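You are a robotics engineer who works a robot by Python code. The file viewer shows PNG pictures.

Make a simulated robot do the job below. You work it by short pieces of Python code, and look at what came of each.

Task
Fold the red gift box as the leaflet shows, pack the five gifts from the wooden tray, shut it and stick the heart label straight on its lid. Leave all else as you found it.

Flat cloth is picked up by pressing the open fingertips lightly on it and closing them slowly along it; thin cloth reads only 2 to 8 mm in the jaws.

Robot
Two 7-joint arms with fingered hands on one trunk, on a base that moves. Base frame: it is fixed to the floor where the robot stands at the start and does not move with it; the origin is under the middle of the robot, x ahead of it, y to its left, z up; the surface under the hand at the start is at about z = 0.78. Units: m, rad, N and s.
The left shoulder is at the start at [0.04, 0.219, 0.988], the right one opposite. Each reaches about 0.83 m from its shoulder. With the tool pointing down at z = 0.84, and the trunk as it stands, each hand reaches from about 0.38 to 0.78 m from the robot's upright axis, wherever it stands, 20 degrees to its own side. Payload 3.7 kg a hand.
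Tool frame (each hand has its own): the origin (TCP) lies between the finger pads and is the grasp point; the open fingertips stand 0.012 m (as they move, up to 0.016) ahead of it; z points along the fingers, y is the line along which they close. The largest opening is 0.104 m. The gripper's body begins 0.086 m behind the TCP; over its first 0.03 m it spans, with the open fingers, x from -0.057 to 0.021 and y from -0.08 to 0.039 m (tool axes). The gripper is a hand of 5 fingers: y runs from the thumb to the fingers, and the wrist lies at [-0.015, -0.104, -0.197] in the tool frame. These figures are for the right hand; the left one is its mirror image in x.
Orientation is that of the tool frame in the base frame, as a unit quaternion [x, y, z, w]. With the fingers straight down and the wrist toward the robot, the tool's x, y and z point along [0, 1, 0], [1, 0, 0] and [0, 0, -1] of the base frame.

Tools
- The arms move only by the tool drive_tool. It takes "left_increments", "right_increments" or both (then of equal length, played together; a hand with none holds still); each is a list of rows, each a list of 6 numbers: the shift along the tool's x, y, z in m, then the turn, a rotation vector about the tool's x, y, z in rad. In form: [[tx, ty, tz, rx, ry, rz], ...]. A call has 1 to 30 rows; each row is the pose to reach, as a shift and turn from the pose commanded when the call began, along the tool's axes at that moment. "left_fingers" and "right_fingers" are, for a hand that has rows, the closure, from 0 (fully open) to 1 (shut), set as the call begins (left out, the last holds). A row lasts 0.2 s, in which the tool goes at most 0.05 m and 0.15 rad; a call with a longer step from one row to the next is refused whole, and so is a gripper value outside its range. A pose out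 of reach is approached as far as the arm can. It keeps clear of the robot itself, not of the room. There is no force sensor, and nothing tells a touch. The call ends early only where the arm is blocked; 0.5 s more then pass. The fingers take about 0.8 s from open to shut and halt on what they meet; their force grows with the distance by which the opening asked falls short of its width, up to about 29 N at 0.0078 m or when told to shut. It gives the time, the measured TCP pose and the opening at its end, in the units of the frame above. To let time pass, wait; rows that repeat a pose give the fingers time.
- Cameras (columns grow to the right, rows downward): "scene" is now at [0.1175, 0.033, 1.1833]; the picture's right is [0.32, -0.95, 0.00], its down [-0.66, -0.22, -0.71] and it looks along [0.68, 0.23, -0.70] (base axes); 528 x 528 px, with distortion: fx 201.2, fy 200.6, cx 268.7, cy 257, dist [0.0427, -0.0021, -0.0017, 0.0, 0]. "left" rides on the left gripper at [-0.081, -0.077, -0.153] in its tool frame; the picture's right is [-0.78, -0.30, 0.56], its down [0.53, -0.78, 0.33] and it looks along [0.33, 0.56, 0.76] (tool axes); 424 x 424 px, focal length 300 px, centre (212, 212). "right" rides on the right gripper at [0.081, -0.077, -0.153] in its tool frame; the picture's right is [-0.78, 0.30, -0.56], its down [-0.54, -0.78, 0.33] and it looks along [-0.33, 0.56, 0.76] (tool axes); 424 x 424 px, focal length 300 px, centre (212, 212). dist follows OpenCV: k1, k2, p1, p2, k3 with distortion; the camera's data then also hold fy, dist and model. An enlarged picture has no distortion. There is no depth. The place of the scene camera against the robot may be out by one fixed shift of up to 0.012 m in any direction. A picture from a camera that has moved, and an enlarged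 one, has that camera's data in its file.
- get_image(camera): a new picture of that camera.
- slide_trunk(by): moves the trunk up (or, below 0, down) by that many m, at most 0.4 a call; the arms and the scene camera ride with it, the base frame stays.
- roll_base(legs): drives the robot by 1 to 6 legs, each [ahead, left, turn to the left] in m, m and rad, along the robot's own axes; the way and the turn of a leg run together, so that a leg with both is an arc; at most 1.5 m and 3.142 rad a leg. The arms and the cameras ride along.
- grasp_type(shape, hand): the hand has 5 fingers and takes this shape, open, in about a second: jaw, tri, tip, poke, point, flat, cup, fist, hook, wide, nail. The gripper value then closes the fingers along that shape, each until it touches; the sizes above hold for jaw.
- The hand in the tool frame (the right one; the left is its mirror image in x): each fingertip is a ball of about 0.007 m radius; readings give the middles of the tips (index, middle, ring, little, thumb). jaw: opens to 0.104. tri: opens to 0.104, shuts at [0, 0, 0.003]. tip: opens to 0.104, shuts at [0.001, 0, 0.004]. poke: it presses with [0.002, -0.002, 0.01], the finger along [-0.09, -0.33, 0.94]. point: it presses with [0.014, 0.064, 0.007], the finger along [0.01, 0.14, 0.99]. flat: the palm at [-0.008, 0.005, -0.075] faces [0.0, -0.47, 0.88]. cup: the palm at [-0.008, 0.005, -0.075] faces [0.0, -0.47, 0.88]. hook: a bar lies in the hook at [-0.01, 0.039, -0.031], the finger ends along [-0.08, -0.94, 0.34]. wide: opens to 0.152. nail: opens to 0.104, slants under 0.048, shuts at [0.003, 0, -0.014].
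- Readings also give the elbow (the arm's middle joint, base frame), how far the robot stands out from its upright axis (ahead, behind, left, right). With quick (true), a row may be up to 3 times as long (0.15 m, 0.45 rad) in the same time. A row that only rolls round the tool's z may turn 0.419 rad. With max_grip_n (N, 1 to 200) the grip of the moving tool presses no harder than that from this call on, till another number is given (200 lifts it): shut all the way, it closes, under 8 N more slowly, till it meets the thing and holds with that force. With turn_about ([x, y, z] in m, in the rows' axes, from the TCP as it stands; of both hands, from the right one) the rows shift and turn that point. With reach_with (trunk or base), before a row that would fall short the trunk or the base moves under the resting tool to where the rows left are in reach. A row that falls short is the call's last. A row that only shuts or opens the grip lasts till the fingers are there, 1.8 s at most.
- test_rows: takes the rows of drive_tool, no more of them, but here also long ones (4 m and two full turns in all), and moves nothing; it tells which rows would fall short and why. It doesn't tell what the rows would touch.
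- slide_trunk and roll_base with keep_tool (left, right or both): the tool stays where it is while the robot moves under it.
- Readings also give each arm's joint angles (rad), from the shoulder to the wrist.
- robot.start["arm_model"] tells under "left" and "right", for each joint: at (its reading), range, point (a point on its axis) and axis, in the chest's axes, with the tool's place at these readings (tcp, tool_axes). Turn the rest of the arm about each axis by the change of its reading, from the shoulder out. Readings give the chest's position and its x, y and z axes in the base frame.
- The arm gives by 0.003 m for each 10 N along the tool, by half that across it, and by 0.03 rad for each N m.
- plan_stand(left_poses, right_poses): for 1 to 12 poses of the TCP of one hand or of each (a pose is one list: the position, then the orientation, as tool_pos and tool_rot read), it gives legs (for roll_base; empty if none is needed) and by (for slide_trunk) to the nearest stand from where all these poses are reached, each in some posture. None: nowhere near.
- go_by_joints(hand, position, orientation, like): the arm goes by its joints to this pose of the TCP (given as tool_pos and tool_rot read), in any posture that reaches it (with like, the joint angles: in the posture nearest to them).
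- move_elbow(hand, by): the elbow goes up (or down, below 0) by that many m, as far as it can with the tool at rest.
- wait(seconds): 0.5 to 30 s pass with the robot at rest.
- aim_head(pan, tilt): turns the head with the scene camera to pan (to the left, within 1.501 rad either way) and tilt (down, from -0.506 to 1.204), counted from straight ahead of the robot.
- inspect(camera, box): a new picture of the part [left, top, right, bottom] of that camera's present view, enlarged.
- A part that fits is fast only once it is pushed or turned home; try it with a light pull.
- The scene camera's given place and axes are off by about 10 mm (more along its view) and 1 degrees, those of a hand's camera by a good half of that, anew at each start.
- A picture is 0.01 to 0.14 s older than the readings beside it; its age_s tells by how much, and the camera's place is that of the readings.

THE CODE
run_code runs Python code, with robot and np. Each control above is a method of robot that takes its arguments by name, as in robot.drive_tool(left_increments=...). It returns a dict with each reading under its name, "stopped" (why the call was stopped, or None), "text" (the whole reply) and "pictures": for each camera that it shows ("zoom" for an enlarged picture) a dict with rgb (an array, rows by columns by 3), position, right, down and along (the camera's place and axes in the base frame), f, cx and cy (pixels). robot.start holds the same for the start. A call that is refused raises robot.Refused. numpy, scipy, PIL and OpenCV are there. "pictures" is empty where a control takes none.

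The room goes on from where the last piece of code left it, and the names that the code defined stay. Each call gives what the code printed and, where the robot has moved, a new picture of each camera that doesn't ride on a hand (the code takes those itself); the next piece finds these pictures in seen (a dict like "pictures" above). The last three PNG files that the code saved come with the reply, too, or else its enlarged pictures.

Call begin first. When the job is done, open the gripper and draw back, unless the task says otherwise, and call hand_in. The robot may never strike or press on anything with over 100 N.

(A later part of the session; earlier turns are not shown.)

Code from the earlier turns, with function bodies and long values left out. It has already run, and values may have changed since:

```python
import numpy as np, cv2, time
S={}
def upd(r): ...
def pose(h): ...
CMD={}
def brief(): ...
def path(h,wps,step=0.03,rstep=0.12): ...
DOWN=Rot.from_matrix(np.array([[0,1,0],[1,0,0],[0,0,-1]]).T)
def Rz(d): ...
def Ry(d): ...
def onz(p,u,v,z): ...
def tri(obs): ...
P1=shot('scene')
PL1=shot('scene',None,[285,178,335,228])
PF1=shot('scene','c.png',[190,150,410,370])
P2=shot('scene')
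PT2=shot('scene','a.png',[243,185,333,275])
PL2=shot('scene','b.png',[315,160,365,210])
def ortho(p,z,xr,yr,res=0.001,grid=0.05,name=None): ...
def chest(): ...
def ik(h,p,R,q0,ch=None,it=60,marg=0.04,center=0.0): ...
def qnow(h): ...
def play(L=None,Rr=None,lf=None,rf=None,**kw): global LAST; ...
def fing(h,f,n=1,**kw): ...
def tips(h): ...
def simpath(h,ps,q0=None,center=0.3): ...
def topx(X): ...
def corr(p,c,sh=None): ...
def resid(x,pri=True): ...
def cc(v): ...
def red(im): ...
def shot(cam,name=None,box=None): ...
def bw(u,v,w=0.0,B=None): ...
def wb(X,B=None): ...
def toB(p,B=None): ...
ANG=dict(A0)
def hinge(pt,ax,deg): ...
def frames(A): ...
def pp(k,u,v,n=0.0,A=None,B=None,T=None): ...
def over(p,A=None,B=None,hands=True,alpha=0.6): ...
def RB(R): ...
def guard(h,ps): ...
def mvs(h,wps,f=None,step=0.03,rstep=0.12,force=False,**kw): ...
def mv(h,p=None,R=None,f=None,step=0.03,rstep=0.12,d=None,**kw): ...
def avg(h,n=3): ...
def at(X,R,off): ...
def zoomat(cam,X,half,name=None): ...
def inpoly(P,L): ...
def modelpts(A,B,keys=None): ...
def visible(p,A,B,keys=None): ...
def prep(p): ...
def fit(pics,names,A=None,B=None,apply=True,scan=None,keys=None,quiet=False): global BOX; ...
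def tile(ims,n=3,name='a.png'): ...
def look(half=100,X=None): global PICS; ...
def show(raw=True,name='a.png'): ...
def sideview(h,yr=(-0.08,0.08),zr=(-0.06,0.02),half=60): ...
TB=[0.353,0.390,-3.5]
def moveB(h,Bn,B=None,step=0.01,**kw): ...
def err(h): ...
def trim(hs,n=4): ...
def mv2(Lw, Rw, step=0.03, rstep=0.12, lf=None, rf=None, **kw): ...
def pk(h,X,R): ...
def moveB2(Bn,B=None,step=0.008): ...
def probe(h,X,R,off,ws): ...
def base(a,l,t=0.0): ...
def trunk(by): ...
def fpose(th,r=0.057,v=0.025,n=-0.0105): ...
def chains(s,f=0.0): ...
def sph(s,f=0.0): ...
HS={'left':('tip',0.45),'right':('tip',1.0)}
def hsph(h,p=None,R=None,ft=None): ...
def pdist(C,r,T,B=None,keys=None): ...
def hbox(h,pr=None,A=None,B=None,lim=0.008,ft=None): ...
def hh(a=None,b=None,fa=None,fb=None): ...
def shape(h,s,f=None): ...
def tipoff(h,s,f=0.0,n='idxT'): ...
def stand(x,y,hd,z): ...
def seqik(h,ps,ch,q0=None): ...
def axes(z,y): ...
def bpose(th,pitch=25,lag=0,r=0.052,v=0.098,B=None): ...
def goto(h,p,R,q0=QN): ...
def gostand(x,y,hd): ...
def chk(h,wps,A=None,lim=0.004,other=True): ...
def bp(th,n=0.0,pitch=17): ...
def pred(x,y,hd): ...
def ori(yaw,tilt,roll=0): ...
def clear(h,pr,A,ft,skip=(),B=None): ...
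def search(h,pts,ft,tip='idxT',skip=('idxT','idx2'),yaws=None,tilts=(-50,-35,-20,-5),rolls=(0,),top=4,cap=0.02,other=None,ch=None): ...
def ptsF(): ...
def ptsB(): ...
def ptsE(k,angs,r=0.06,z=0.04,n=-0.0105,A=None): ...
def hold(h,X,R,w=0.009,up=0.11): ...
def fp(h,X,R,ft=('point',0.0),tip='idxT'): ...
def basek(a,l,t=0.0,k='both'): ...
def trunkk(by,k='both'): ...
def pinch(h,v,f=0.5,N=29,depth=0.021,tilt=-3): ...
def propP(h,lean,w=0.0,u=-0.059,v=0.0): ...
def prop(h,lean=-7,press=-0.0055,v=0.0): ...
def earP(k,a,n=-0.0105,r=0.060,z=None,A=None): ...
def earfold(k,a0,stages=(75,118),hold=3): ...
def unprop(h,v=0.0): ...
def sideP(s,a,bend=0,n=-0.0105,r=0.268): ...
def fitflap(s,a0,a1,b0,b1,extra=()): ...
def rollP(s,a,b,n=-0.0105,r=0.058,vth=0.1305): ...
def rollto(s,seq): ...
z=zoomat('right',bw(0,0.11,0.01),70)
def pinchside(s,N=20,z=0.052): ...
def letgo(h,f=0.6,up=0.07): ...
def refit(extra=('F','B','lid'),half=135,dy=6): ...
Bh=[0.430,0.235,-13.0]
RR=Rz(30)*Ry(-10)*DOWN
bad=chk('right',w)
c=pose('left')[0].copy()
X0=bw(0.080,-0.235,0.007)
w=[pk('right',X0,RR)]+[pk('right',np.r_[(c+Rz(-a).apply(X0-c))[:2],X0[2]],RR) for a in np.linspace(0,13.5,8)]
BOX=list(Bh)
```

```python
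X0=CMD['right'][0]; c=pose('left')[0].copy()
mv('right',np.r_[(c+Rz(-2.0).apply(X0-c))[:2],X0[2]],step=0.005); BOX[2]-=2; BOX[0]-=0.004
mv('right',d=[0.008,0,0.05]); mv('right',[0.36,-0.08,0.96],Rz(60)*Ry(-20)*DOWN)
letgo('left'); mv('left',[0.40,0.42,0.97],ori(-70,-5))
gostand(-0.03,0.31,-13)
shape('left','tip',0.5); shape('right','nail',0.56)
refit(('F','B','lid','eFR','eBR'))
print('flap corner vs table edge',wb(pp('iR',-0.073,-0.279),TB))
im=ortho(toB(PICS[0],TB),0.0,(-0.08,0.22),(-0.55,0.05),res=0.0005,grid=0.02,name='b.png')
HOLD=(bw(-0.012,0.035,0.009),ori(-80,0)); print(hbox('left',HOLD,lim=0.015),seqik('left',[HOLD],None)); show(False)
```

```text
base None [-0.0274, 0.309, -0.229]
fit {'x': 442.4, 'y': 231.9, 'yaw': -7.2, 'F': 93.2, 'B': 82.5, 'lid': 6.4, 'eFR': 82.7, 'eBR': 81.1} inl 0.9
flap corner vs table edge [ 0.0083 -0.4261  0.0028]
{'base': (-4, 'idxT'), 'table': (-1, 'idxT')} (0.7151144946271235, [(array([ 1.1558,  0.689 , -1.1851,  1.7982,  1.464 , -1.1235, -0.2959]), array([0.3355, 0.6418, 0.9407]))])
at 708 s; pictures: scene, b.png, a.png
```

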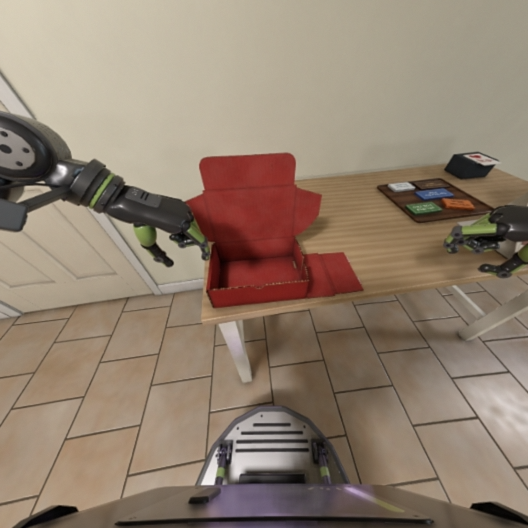

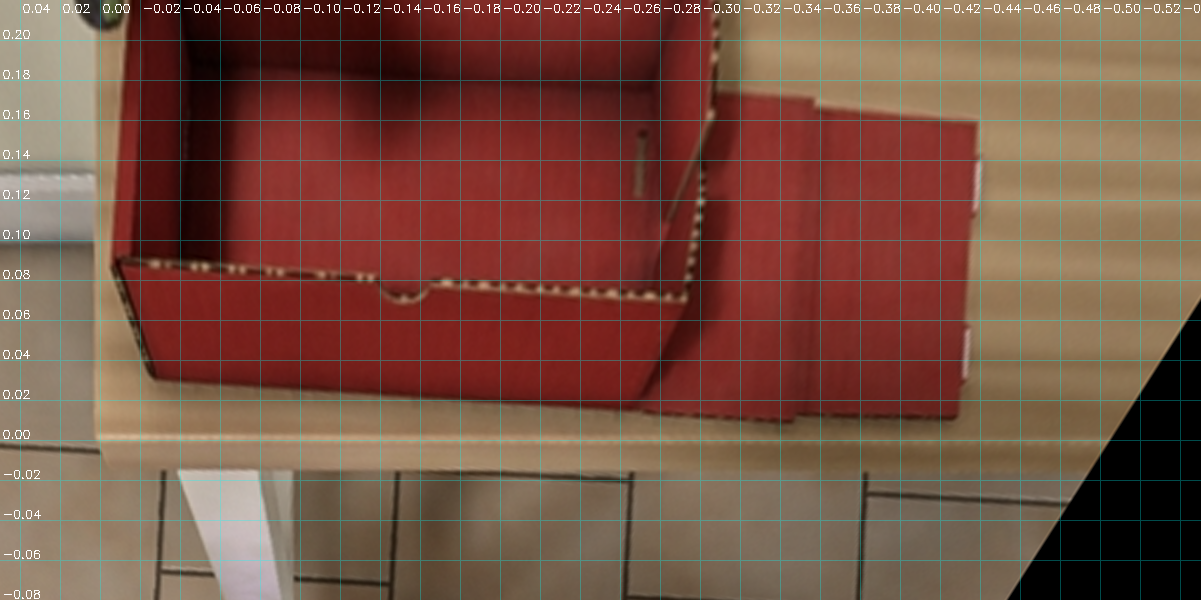

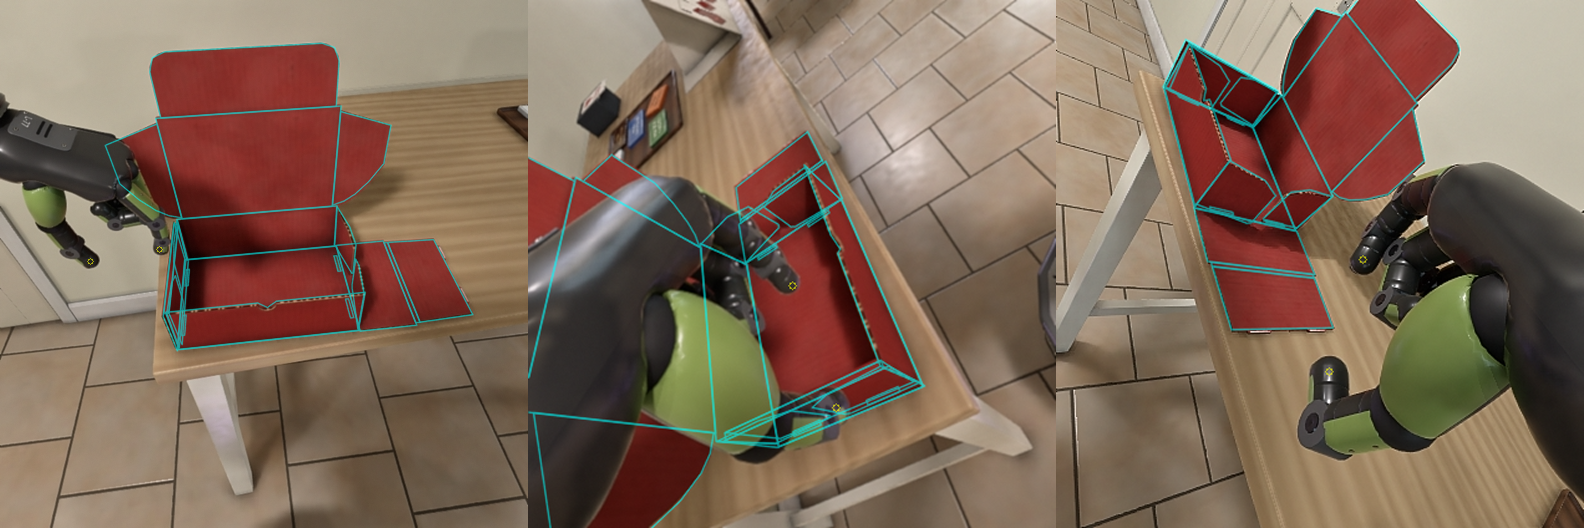

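```python
shape('right','poke'); RR=Rz(25)*Ry(-10)*DOWN
w=[pk('right',bw(0.092,-0.235,0.07),RR),pk('right',bw(0.092,-0.235,0.02),RR)]; bad=chk('right',w); assert not bad
mvs('right',w); trim('right',2); mvs('right',[pk('right',bw(0.092,-0.235,0.007),RR),pk('right',bw(0.040,-0.228,0.007),RR)],step=0.007)
mv('right',d=[0.008,0,0.05]); mv('right',[0.36,-0.08,0.95],Rz(60)*Ry(-20)*DOWN); shape('right','nail',0.56)
BOX[2]-=8; BOX[0]-=0.008; ANG.update(B=87,lid=0)
refit(('F','B','lid','eFR','eBR')); print('flap corner vs table edge',wb(pp('iR',-0.073,-0.279),TB),wb(pp('base',-0.0785,-0.12),TB),wb(pp('base',0,0.12),TB)); show(False)
```

```text
right near {} hh 0.29 ik (True, 0.47)
fit {'x': 432.4, 'y': 243.8, 'yaw': -14.2, 'F': 92.4, 'B': 86.3, 'lid': 0.7, 'eFR': 82.8, 'eBR': 79.8} inl 0.92
flap corner vs table edge [-0.0354 -0.4017  0.0028] [-0.0113 -0.2444  0.0028] [ 0.1104 -0.0232  0.0028]
at 723 s; pictures: scene, a.png
```

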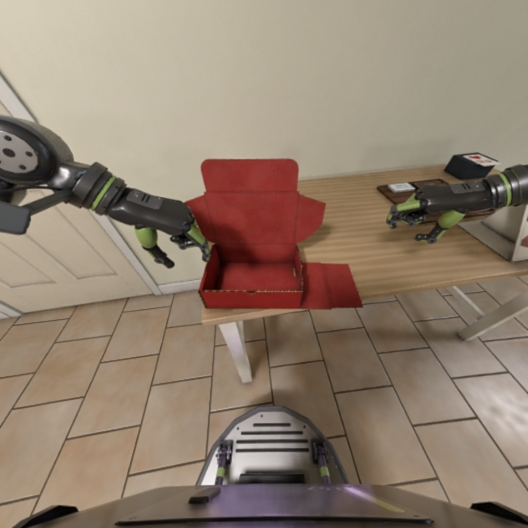

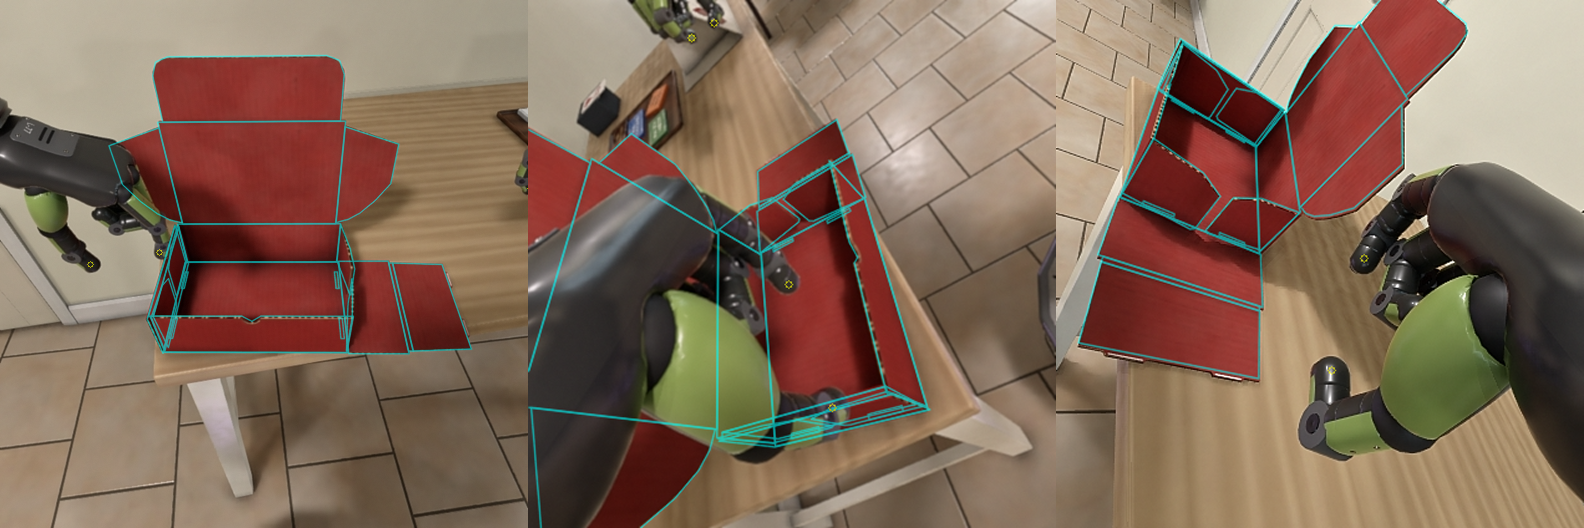

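```python
fing('left',0.6,2); HS['left']=('tip',0.6)
HOLD=(bw(-0.012,0.052,0.009),ori(-82,0)); print(hbox('left',HOLD,lim=0.015))
hold('left',*HOLD)
def sideP(s,a,bend=0,n=-0.0105,r=0.268,u=-0.056):
    h='left' if s=='L' else 'right'; sg=1 if s=='L' else -1; A=dict(ANG,**{'s'+s:a,'t'+s:bend/2,'i'+s:bend/2})
    R=ori(-80*sg,-30+12*min(a,90)/90); return fp(h,pp('i'+s,u,sg*r,n,A),R,('nail',0.56),'thT'),A
for a in(0,20,45,70,90): pr,A=sideP('R',a,min(a,14)); print(a,hbox('right',pr,A),hh(None,pr),hbox('left',None,A))
p0,R0=sideP('R',0,n=-0.017)[0]; d=Rz(BOX[2]).apply([-0.012,-0.035,0]); w=[(p0+d+[0,0,0.06],R0),(p0+d,R0),(p0,R0)]; bad=chk('right',w); ok=simpath('right',path('right',w+[sideP('R',a,min(a,14))[0] for a in range(0,91,5)])); print(ok)
assert not bad and ok[0]
mvs('right',w[:1]); trim('right',2); mvs('right',w[1:],step=0.015)
mvs('right',[sideP('R',a,min(a,14))[0] for a in range(0,61,4)],step=0.014)
look(135,bw(0,-0.03,0.08)); fitflap('R',45,70,0,25,['F','B']); brief(); show()
```

```text
{'base': (-4, 'idxT'), 'iL': (12, 'th0'), 'table': (-2, 'idxT')}
left near {} hh 0.3 ik (True, 0.53)
hold left [ 0.2 -0.4  5.2]
0 {'iR': (1, 'thT')} 0.215 {'base': (-4, 'idxT'), 'table': (-2, 'idxT')}
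20 {'iR': (1, 'thT')} 0.199 {'base': (-4, 'idxT'), 'table': (-2, 'idxT')}
45 {'iR': (1, 'thT')} 0.17 {'base': (-4, 'idxT'), 'table': (-2, 'idxT')}
70 {'iR': (1, 'thT')} 0.133 {'base': (-4, 'idxT'), 'table': (-2, 'idxT')}
90 {'iR': (1, 'thT')} 0.096 {'base': (-4, 'idxT'), 'table': (-2, 'idxT')}
right near {} hh 0.216 ik (True, 0.48)
(True, 0.43, array([ 1.0425,  0.6874, -0.7462,  2.0176,  1.6071, -1.2168, -0.2469]))
fit {'x': 432.5, 'y': 245.2, 'yaw': -14.4, 'sR': 55.3, 'iR': 8.9, 'F': 90.6, 'B': 86.7} inl 0.87
side 55.3 bend 20.9
t=739.4 
 left: p=[0.4328 0.2971 0.795 ] z=[ 0. -0. -1.] y=[-0.11 -0.99  0.  ] err=[-0.7 -0.1  6.3]mm 0.2deg w=0.0406 el=[0.3307, 0.662, 0.9724]
 right: p=[0.3463 0.1057 0.9114] z=[ 0.16  0.34 -0.93] y=[0.38 0.84 0.38] err=[ 0.1  1.6 -1.1]mm 0.3deg w=0.0454 el=[0.043, -0.2183, 1.04]
at 739 s; pictures: scene, a.png
```

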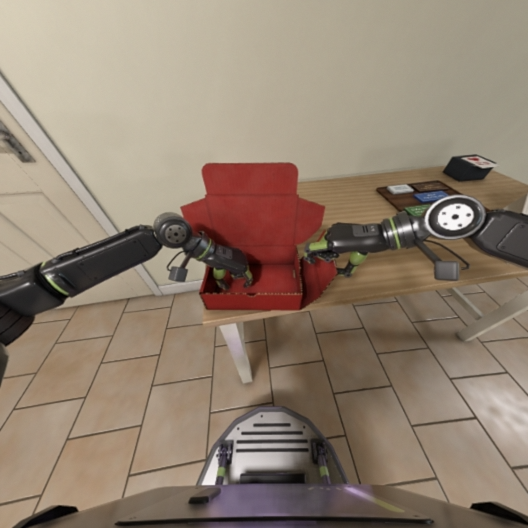

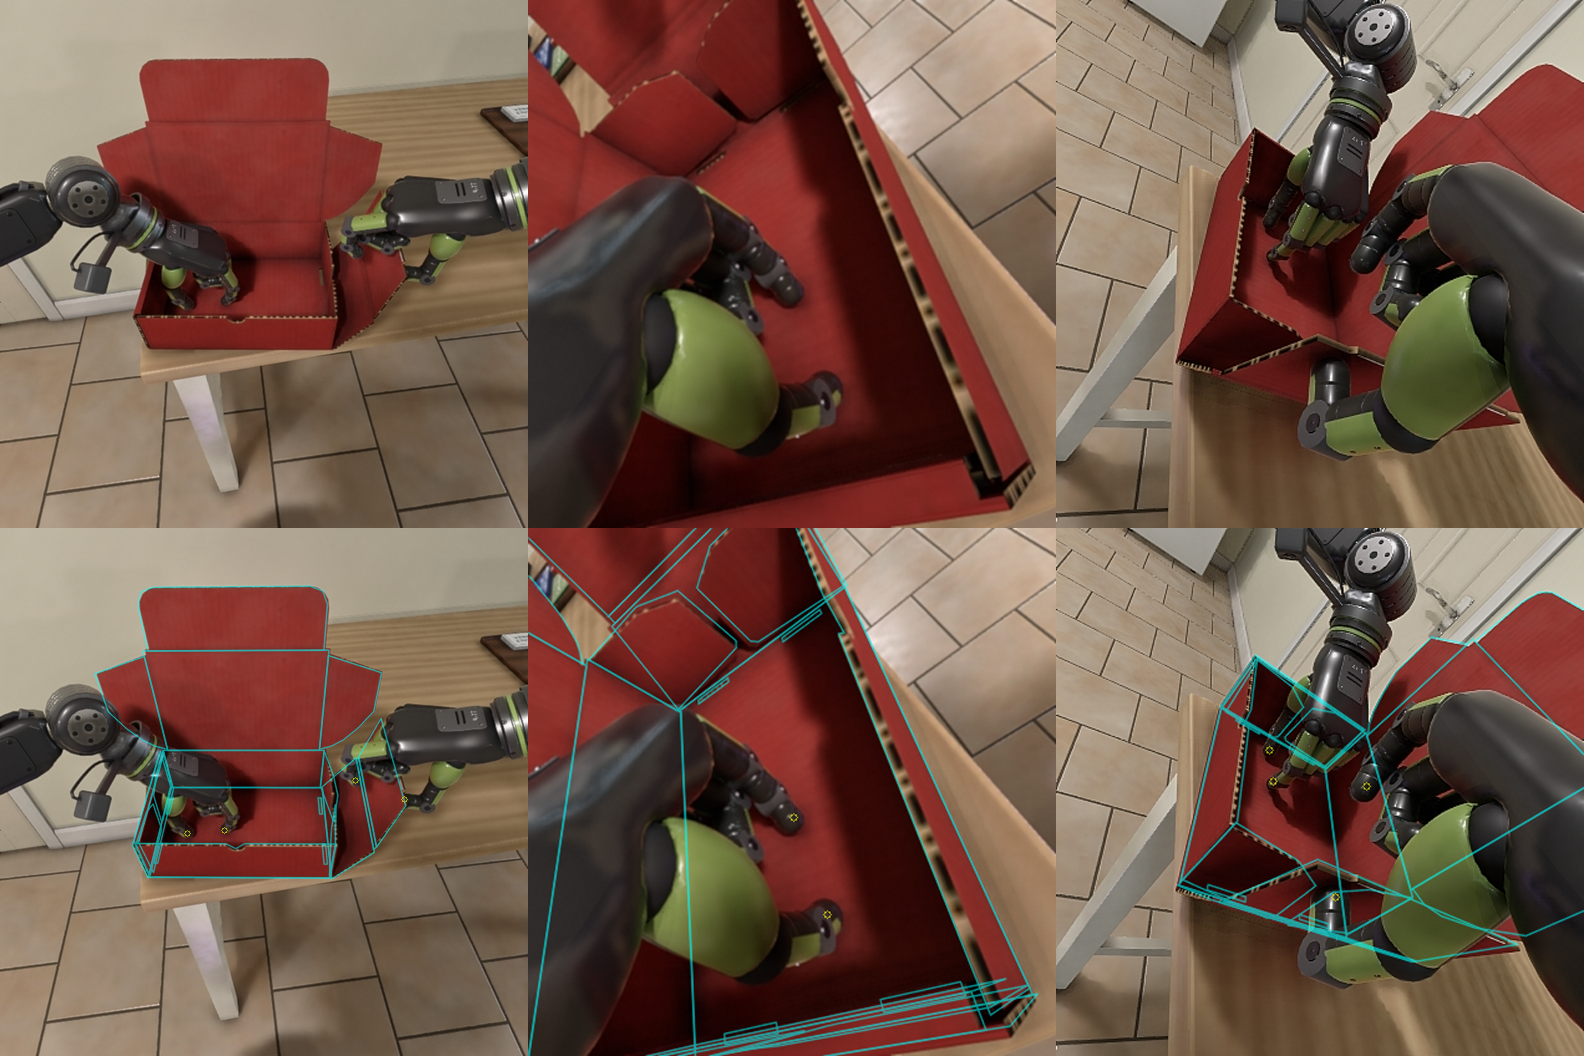

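```python
for b in(50,70): pr,A=sideP('R',90,b); print(b,hbox('right',pr,A),hh(None,pr))
mvs('right',[sideP('R',a,16)[0] for a in range(62,91,4)]+[sideP('R',90,b)[0] for b in range(20,36,5)],step=0.012)
ANG.update(sR=90,tR=16,iR=16,eFR=90,eBR=90); look(135,bw(0,-0.03,0.08)); B1=list(BOX); fit(PICS,['x','y','yaw','sR','F','B']); P_=[p['rgb'] for p in PICS]
assert abs(BOX[2]-B1[2])<2.5 and ANG['sR']>84
mvs('right',[sideP('R',90,b)[0] for b in range(40,71,5)],step=0.008); upd(robot.wait(seconds=2))
mvs('right',[sideP('R',90,55)[0],sideP('R',85,45,n=-0.014)[0],sideP('R',70,40,n=-0.018)[0],sideP('R',55,35,n=-0.025)[0]],step=0.015)
mv('right',d=[0,-0.05,0.05])
look(135,bw(0,-0.03,0.08)); fitflap('R',50,92,20,75,['F','B']); tile([over(p) for p in PICS]+P_)
```

```text
50 {'iR': (1, 'thT')} 0.062
70 {'iR': (0, 'thT')} 0.041
fit {'x': 432.3, 'y': 245.1, 'yaw': -14.4, 'sR': 87.9, 'F': 89.5, 'B': 86.5} inl 0.87
fit {'x': 432.6, 'y': 245.4, 'yaw': -14.3, 'sR': 64.4, 'iR': 16.6, 'F': 88.6, 'B': 86.5} inl 0.91
side 64.4 bend 32.6
at 750 s; pictures: scene, a.png
```

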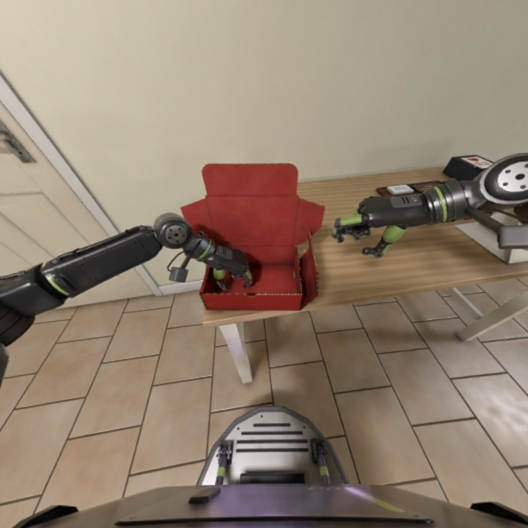

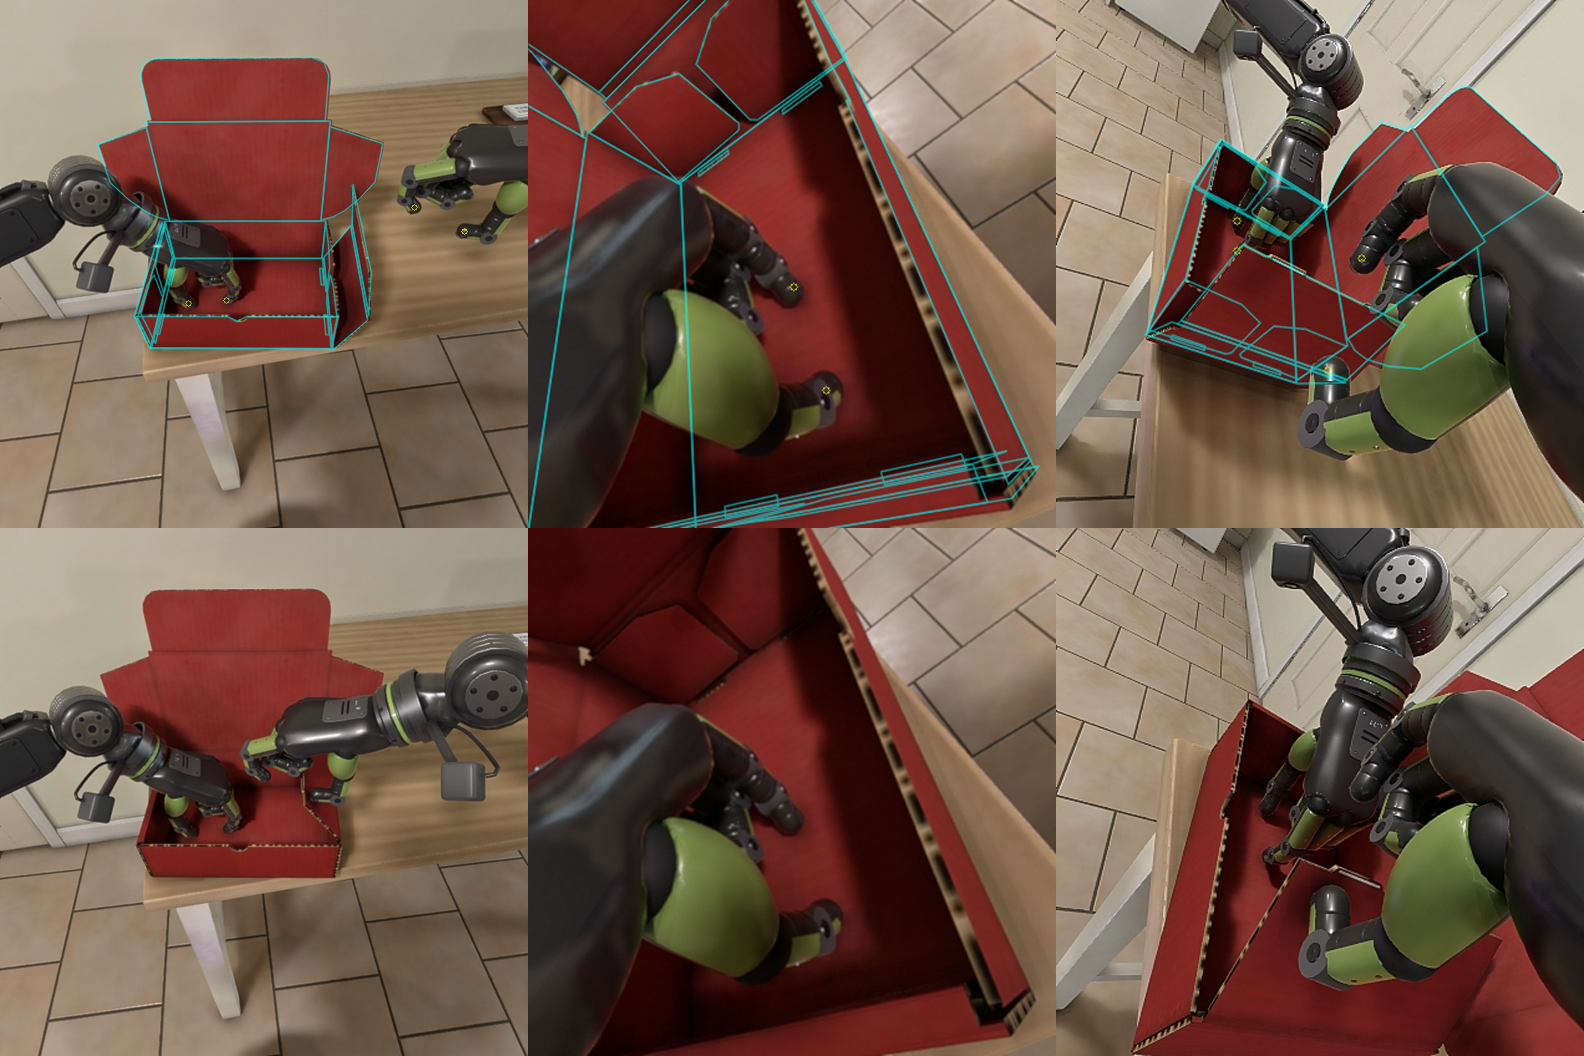

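```python
shape('right','jaw',0.0)
p0,R0=rollP('R',64,33,n=-0.02)[0]; w=[(p0+[0,-0.04,0.03],R0),(p0,R0)]; bad=chk('right',w); ok=simpath('right',path('right',w+[rollP('R',90,b)[0] for b in range(40,180,10)])); print(ok); assert not bad and ok[0]
mvs('right',w); trim('right',2)
rollto('R',[(64,33),(80,35),(90,45),(90,60),(90,75),(90,83),(90,90),(90,100),(90,112)])
look(110,bw(0,-0.04,0.06)); brief(); print(wb(tips('right'))); show()
```

```text
right near {} hh 0.177 ik (True, 0.48)
(True, 0.43, array([ 1.0718,  0.6318, -1.0197,  1.7169,  1.5894, -1.2968, -0.6281]))
t=763.9 
 left: p=[0.4356 0.2973 0.7943] z=[ 0. -0. -1.] y=[-0.11 -0.99  0.  ] err=[2.1 0.1 5.6]mm 0.2deg w=0.0415 el=[0.3318, 0.6638, 0.9737]
 right: p=[0.3992 0.1567 0.846 ] z=[ 0.07  0.25 -0.96] y=[0.24 0.93 0.26] err=[-1.4  0.4  0.4]mm 0.4deg w=0.0609 el=[0.1386, -0.172, 0.99]
[[-0.0168 -0.0567  0.0726]
 [ 0.0002 -0.0563  0.0728]
 [ 0.016  -0.0569  0.077 ]
 [ 0.0311 -0.063   0.0864]
 [-0.0099 -0.1317  0.0528]]
at 764 s; pictures: scene, a.png
```

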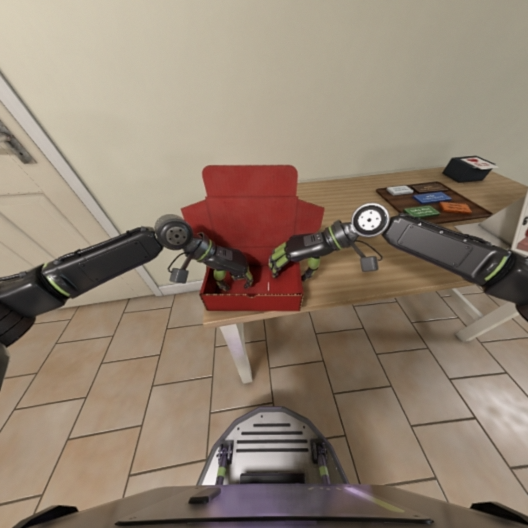

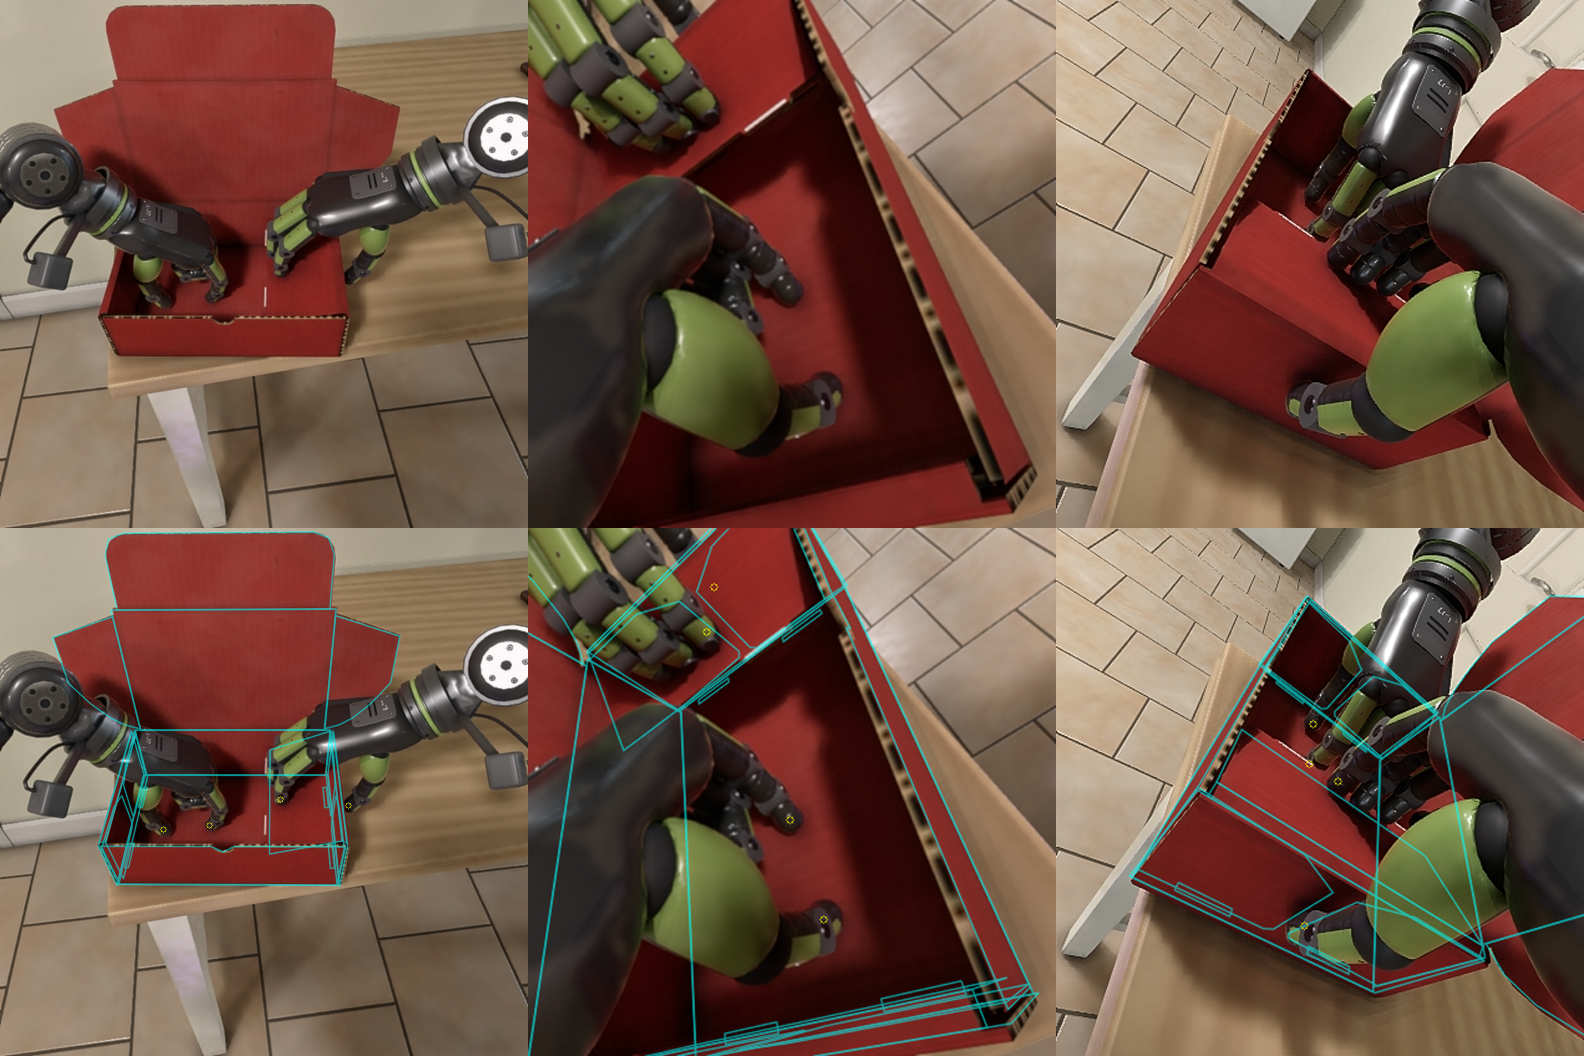

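```python
rollto('R',[(90,122),(90,132),(90,142),(90,152),(90,158)])
print(S['right_grip_width'],err('right'),wb(tips('right'))[[1,4]].ravel())
mv('left',d=[0,0,0.016],step=0.008)
RP=ori(90,0); zc=wb(pose('right')[0])[2]
mv('right',bw(-0.009,-0.112,zc),RP,f=0.8,step=0.005); print(S['right_grip_width'],err('right'))
fing('right',1.0,3,max_grip_n=29); print(S['right_grip_width'],err('right'))
for i in range(3):
    if S['right_grip_width']<0.0105: break
    mv('right',d=[0,0,0.002],f=1.0,step=0.003); fing('right',1.0,2); print(S['right_grip_width'],err('right'),wb(tips('right'))[[1,4]].ravel())
ANG.update(sR=90,tR=90,iR=90)
look(110,bw(0,-0.04,0.06)); z=zoomat('left',bw(0,-0.11,0.01),70); tile([p['rgb'] for p in PICS]+[z['rgb']],2)
```

```text
0.0336 [-0.9 -1.9  2. ] [ 0.0013 -0.086   0.0339 -0.0098 -0.1271  0.0313]
0.0236 [-0.9 -0.   1.6]
0.0203 [-1.  -0.1  1.5]
0.0184 [-1.  -0.4 -0.7] [ 0.0003 -0.0967  0.0323 -0.0114 -0.125   0.0338]
0.0104 [-1.9 -1.1 -1.3] [ 0.0004 -0.1012  0.0329 -0.0105 -0.12    0.0353]
at 775 s; pictures: scene, a.png
```

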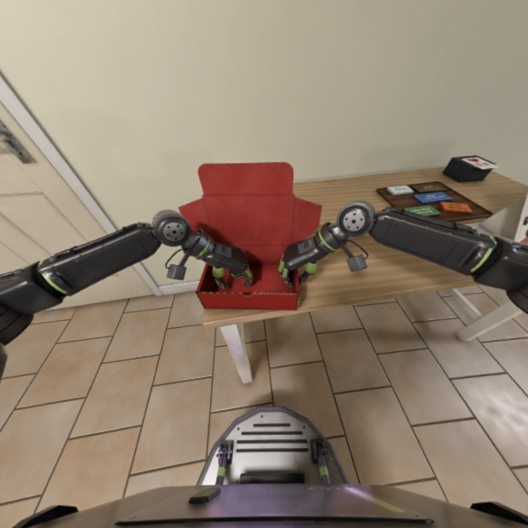

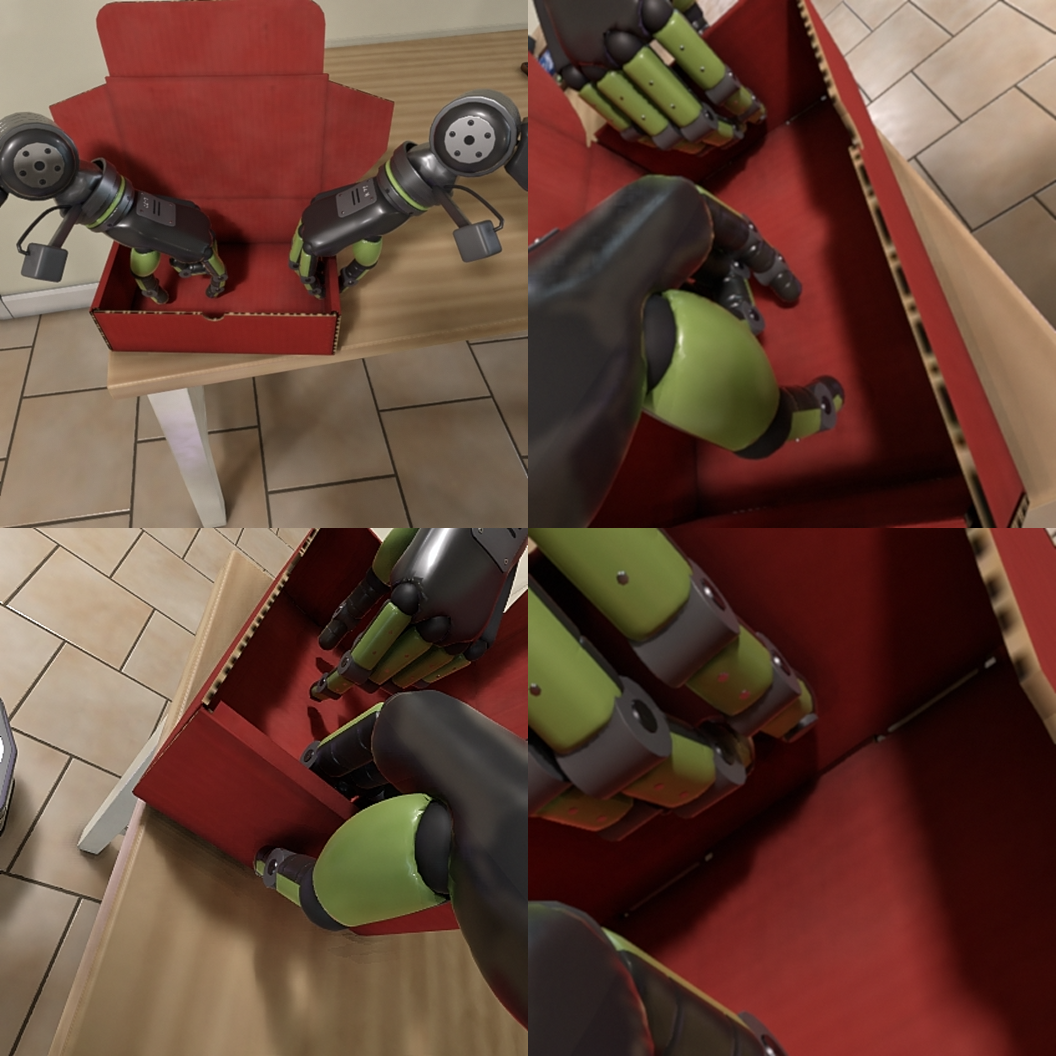

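```python
mv('right',d=[0,0,-0.005],f=1.0,step=0.003); fing('right',1.0,3); print(S['right_grip_width'],err('right'))
letgo('right',0.7,0.10); mv('right',[0.38,-0.02,0.97],ori(70,-10))
BOX[1]+=0.008; refit(); z=zoomat('left',bw(0,-0.11,0.01),80)
mv('left',d=[0,0,0.10],step=0.02); mv('left',[0.42,0.48,0.97],ori(-70,-10))
refit(); z2=zoomat('right',bw(0,0.11,0.01),50); tile([over(p) for p in PICS]+[PICS[0]['rgb'],np.clip(z['rgb']*1.8,0,255),np.clip(z2['rgb']*1.8,0,255)],3)
```

```text
0.0101 [-1.4 -1.4  0.4]
fit {'x': 443.1, 'y': 246.7, 'yaw': -18.6, 'F': 89.7, 'B': 87.0, 'lid': 0.2} inl 0.88
fit {'x': 443.3, 'y': 247.2, 'yaw': -18.8, 'F': 90.4, 'B': 87.9, 'lid': -1.1} inl 0.94
at 784 s; pictures: scene, a.png
```

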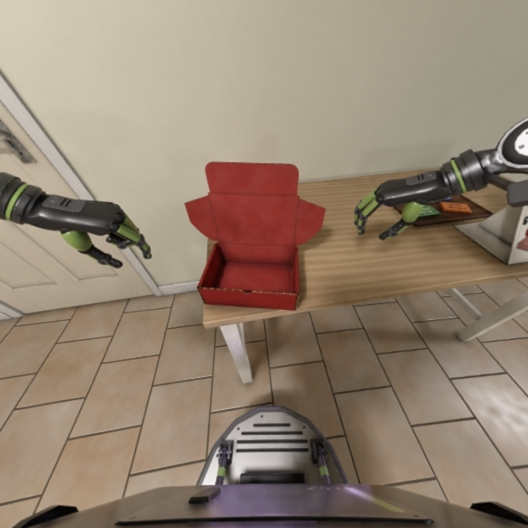

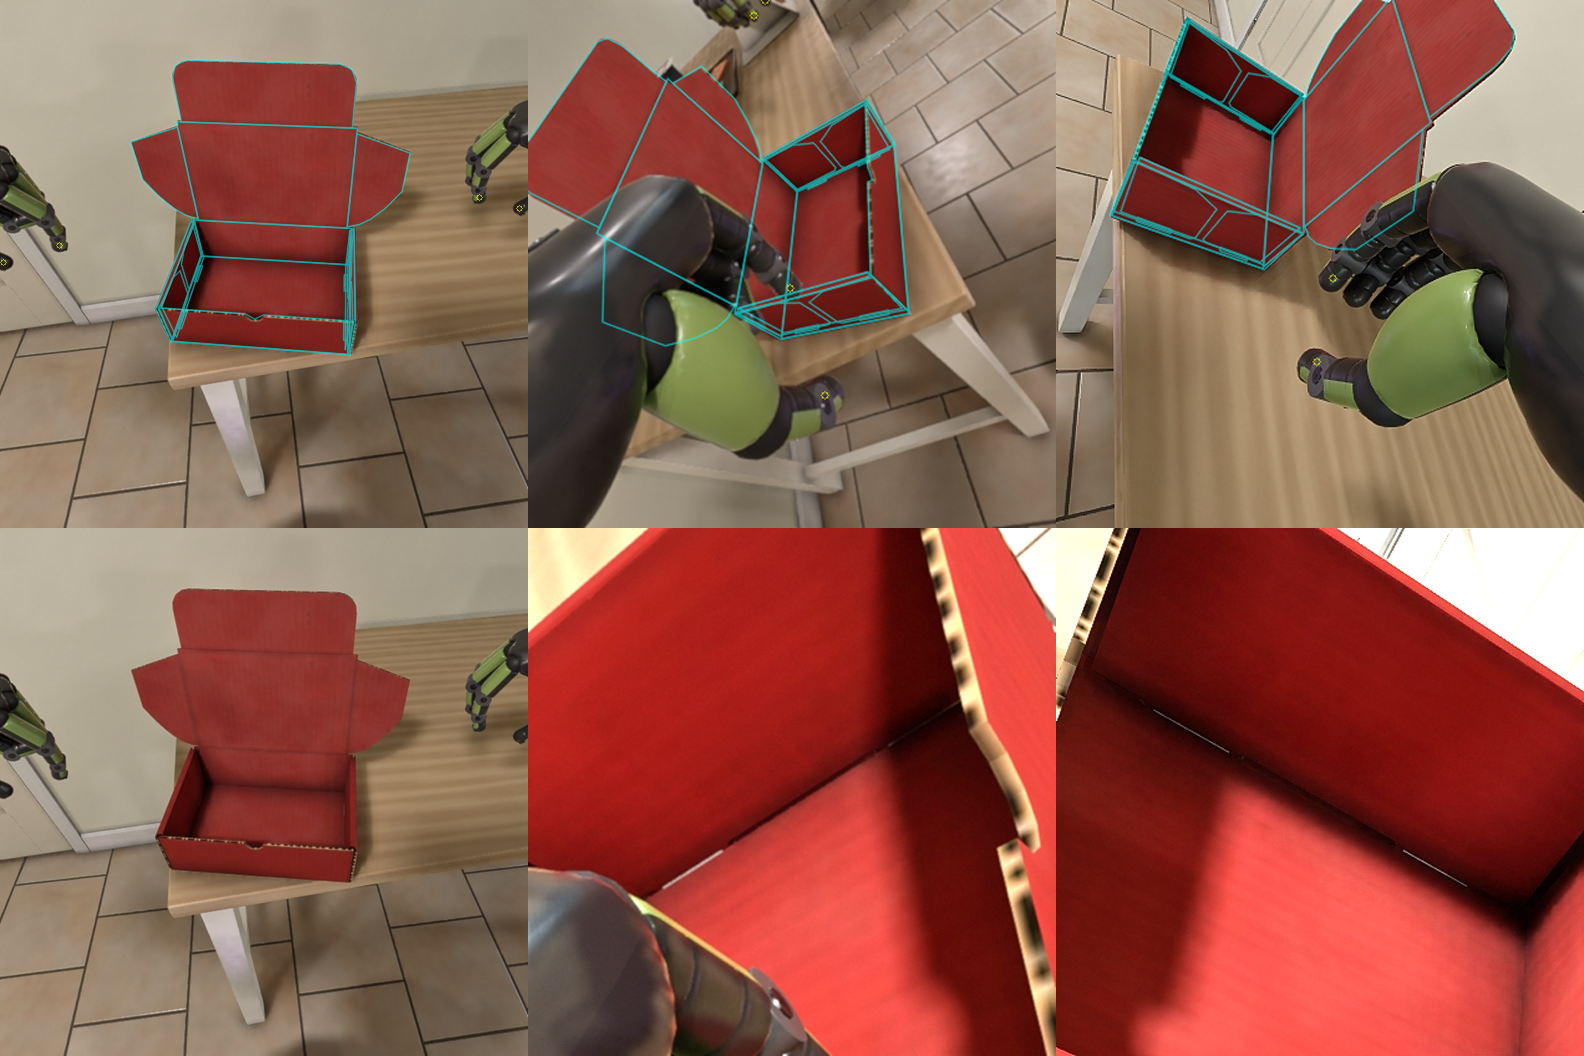

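```python
def cs(p):
    q=dict(p); q['cam']='scene'; return cc(q)
P1c,P2c,PT2c,PL1c,PL2c,PF1c=map(cs,(P1,P2,PT2,PL1,PL2,PF1))
for nm,a,b in[('leaf TL',(52,158),(312,199)),('leaf TR',(476,143),(456,174)),('leaf BL',(85,418),(319,300)),('leaf BR',(437,402),(440,273))]:
    print(nm,tri([(PF1c,*a),(P2c,*b)]))
print('foot',onz(P2c,298,255,0.78))
LB={}
for nm,a,b in[('TL',(154,140),(173,181)),('TR',(339,137),(333,163)),('BR',(387,303),(456,297)),('BL',(185,305),(286,319))]:
    LB[nm]=tri([(PL1c,*a),(PL2c,*b)]); print('label',nm,LB[nm])
print('table corner',onz(PF1c,517,425,0.78),onz(PF1c,358,102,0.78))
ortho(PT2c,0.797,(0.5,0.9),(-0.75,-0.3),res=0.0005,grid=0.05,name='a.png');
```

```text
leaf TL (array([ 0.4869, -0.5064,  1.0417]), [0.6, 0.6])
leaf TR (array([ 0.4504, -0.9213,  1.047 ]), [0.1, 0.1])
leaf BL (array([ 0.3315, -0.4973,  0.7827]), [0.7, 0.7])
leaf BR (array([ 0.2963, -0.91  ,  0.7907]), [1.8, 1.8])
foot [ 0.5231 -0.512   0.78  ]
label TL (array([ 0.8628, -0.8214,  0.8563]), [0.1, 0.1])
label TR (array([ 0.8535, -0.8971,  0.8567]), [0.3, 0.3])
label BR (array([ 0.7397, -0.8842,  0.8563]), [0.3, 0.3])
label BL (array([ 0.7473, -0.808 ,  0.857 ]), [0.4, 0.4])
table corner [ 0.2644 -0.9957  0.78  ] [ 0.9431 -1.0424  0.78  ]
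at 784 s; pictures: a.png
```

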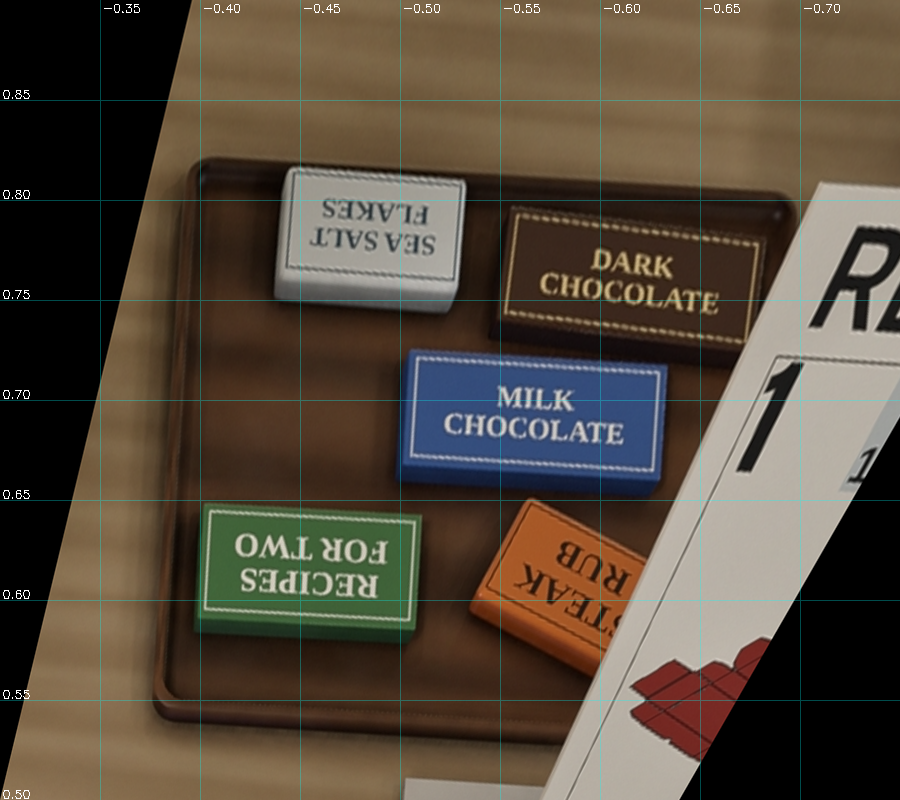

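```python
shape('left','jaw',0.6); shape('right','jaw',0.6)
GL=(bw(-0.006,0.117,0.055),ori(-90,0)); GR=(bw(-0.006,-0.117,0.055),ori(90,0)); up=np.array([-0.01,0,0.07])
assert not chk('left',[(GL[0]+up,GL[1]),GL]) and not chk('right',[(GR[0]+up,GR[1]),GR])
mv2([(GL[0]+up,GL[1])],[(GR[0]+up,GR[1])]); trim(['left','right'],2); mv2([GL],[GR],step=0.015)
play([CMD['left']]*3,[CMD['right']]*3,1.0,1.0,max_grip_n=15); HS['left']=HS['right']=('jaw',1.0); print(S['left_grip_width'],S['right_grip_width'])
Bh=[0.49,0.20,-6.0]; moveB2(Bh,step=0.01); BOX=list(Bh); brief(); refit(); show(False)
```

```text
left near {} hh 0.302 ik (True, 0.54)
right near {} hh 0.259 ik (True, 0.72)
0.0043 0.0031
t=797.3 
 left: p=[0.496  0.3154 0.8349] z=[-0.  0. -1.] y=[-0.12 -0.99 -0.  ] err=[-0.3 -1.6  0.2]mm 0.7deg w=0.0044 el=[0.3397, 0.6475, 0.9915]
 right: p=[0.4704 0.0871 0.8359] z=[ 0.  0. -1.] y=[0.1  0.99 0.  ] err=[-1.4  2.8  1.2]mm 0.2deg w=0.0027 el=[0.1987, -0.1209, 1.0188]
fit {'x': 492.2, 'y': 200.7, 'yaw': -5.3, 'F': 90.2, 'B': 89.0, 'lid': -1.0} inl 0.77
at 797 s; pictures: scene, a.png
```

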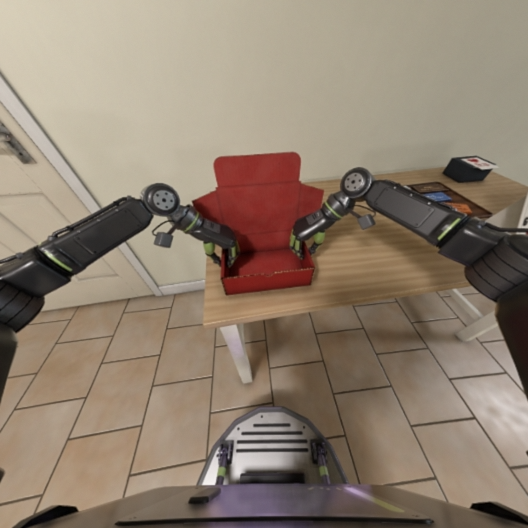

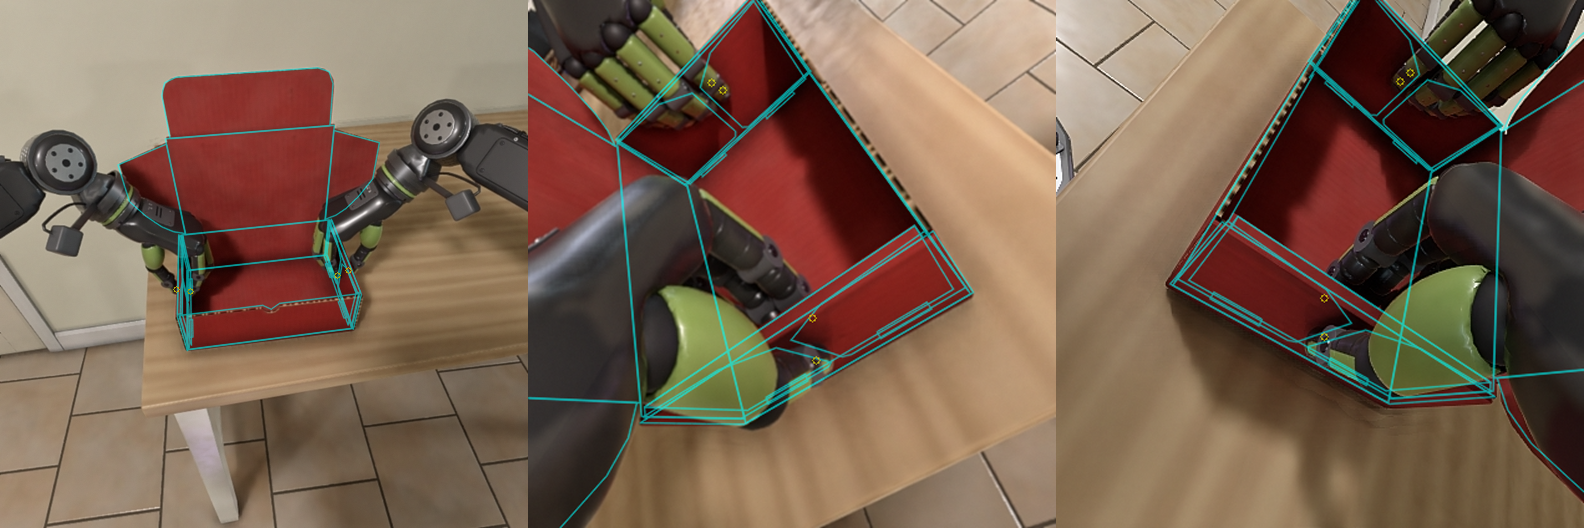

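```python
Bh=[0.485,0.125,-5.0]; moveB2(Bh,step=0.01); BOX=list(Bh)
play([CMD['left']]*2,[CMD['right']]*2,0.6,0.6,max_grip_n=200); HS['left']=HS['right']=('jaw',0.6)
mv2([(CMD['left'][0]+[-0.005,0,0.075],None),([0.38,0.42,0.98],ori(-60,-10))],[(CMD['right'][0]+[-0.005,0,0.075],None),([0.33,-0.10,0.98],ori(50,-15))])
refit()
c,Rc=chest(); hd=np.degrees(S['robot x, y, heading'][2])
for P,R in[([0.10,-0.40,0.50],Rz(0)*Ry(25)*DOWN),([0.12,-0.42,0.52],Rz(60)*Ry(25)*DOWN),([0.10,-0.42,0.52],Rz(90)*Ry(30)*DOWN)]:
    Pw=np.r_[c[:2],0]+Rz(hd).apply(P); q,e,Ps=ik('right',Pw,Rz(hd)*R,[0,.3,0,1.,0,0,0],it=100,center=0.5); print(q.round(2),round(e,4),Rz(-hd).apply(Ps[3]-np.r_[c[:2],0]),Rz(-hd).apply(Ps[5]-np.r_[c[:2],0]))
print(qnow('right')); show(False)
```

```text
fit {'x': 482.0, 'y': 124.8, 'yaw': -5.4, 'F': 89.9, 'B': 87.3, 'lid': 0.1} inl 0.93
[-0.66  0.05  0.66  1.92  0.55 -1.23 -0.63] 0.0 [-0.1432 -0.2477  0.7891] [ 0.0886 -0.415   0.7229]
[-0.17  1.5  -1.09  1.91  0.74 -0.3  -0.18] 0.0 [ 0.0409 -0.5348  1.0058] [ 0.1273 -0.4373  0.7429]
[-0.1   1.48 -1.2   1.98  0.64 -0.46 -0.59] 0.0 [ 0.0411 -0.5339  0.9995] [ 0.115  -0.4119  0.743 ]
[ 1.497  1.422 -1.173  1.773  2.175 -1.157 -0.684]
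at 804 s; pictures: scene, a.png
```

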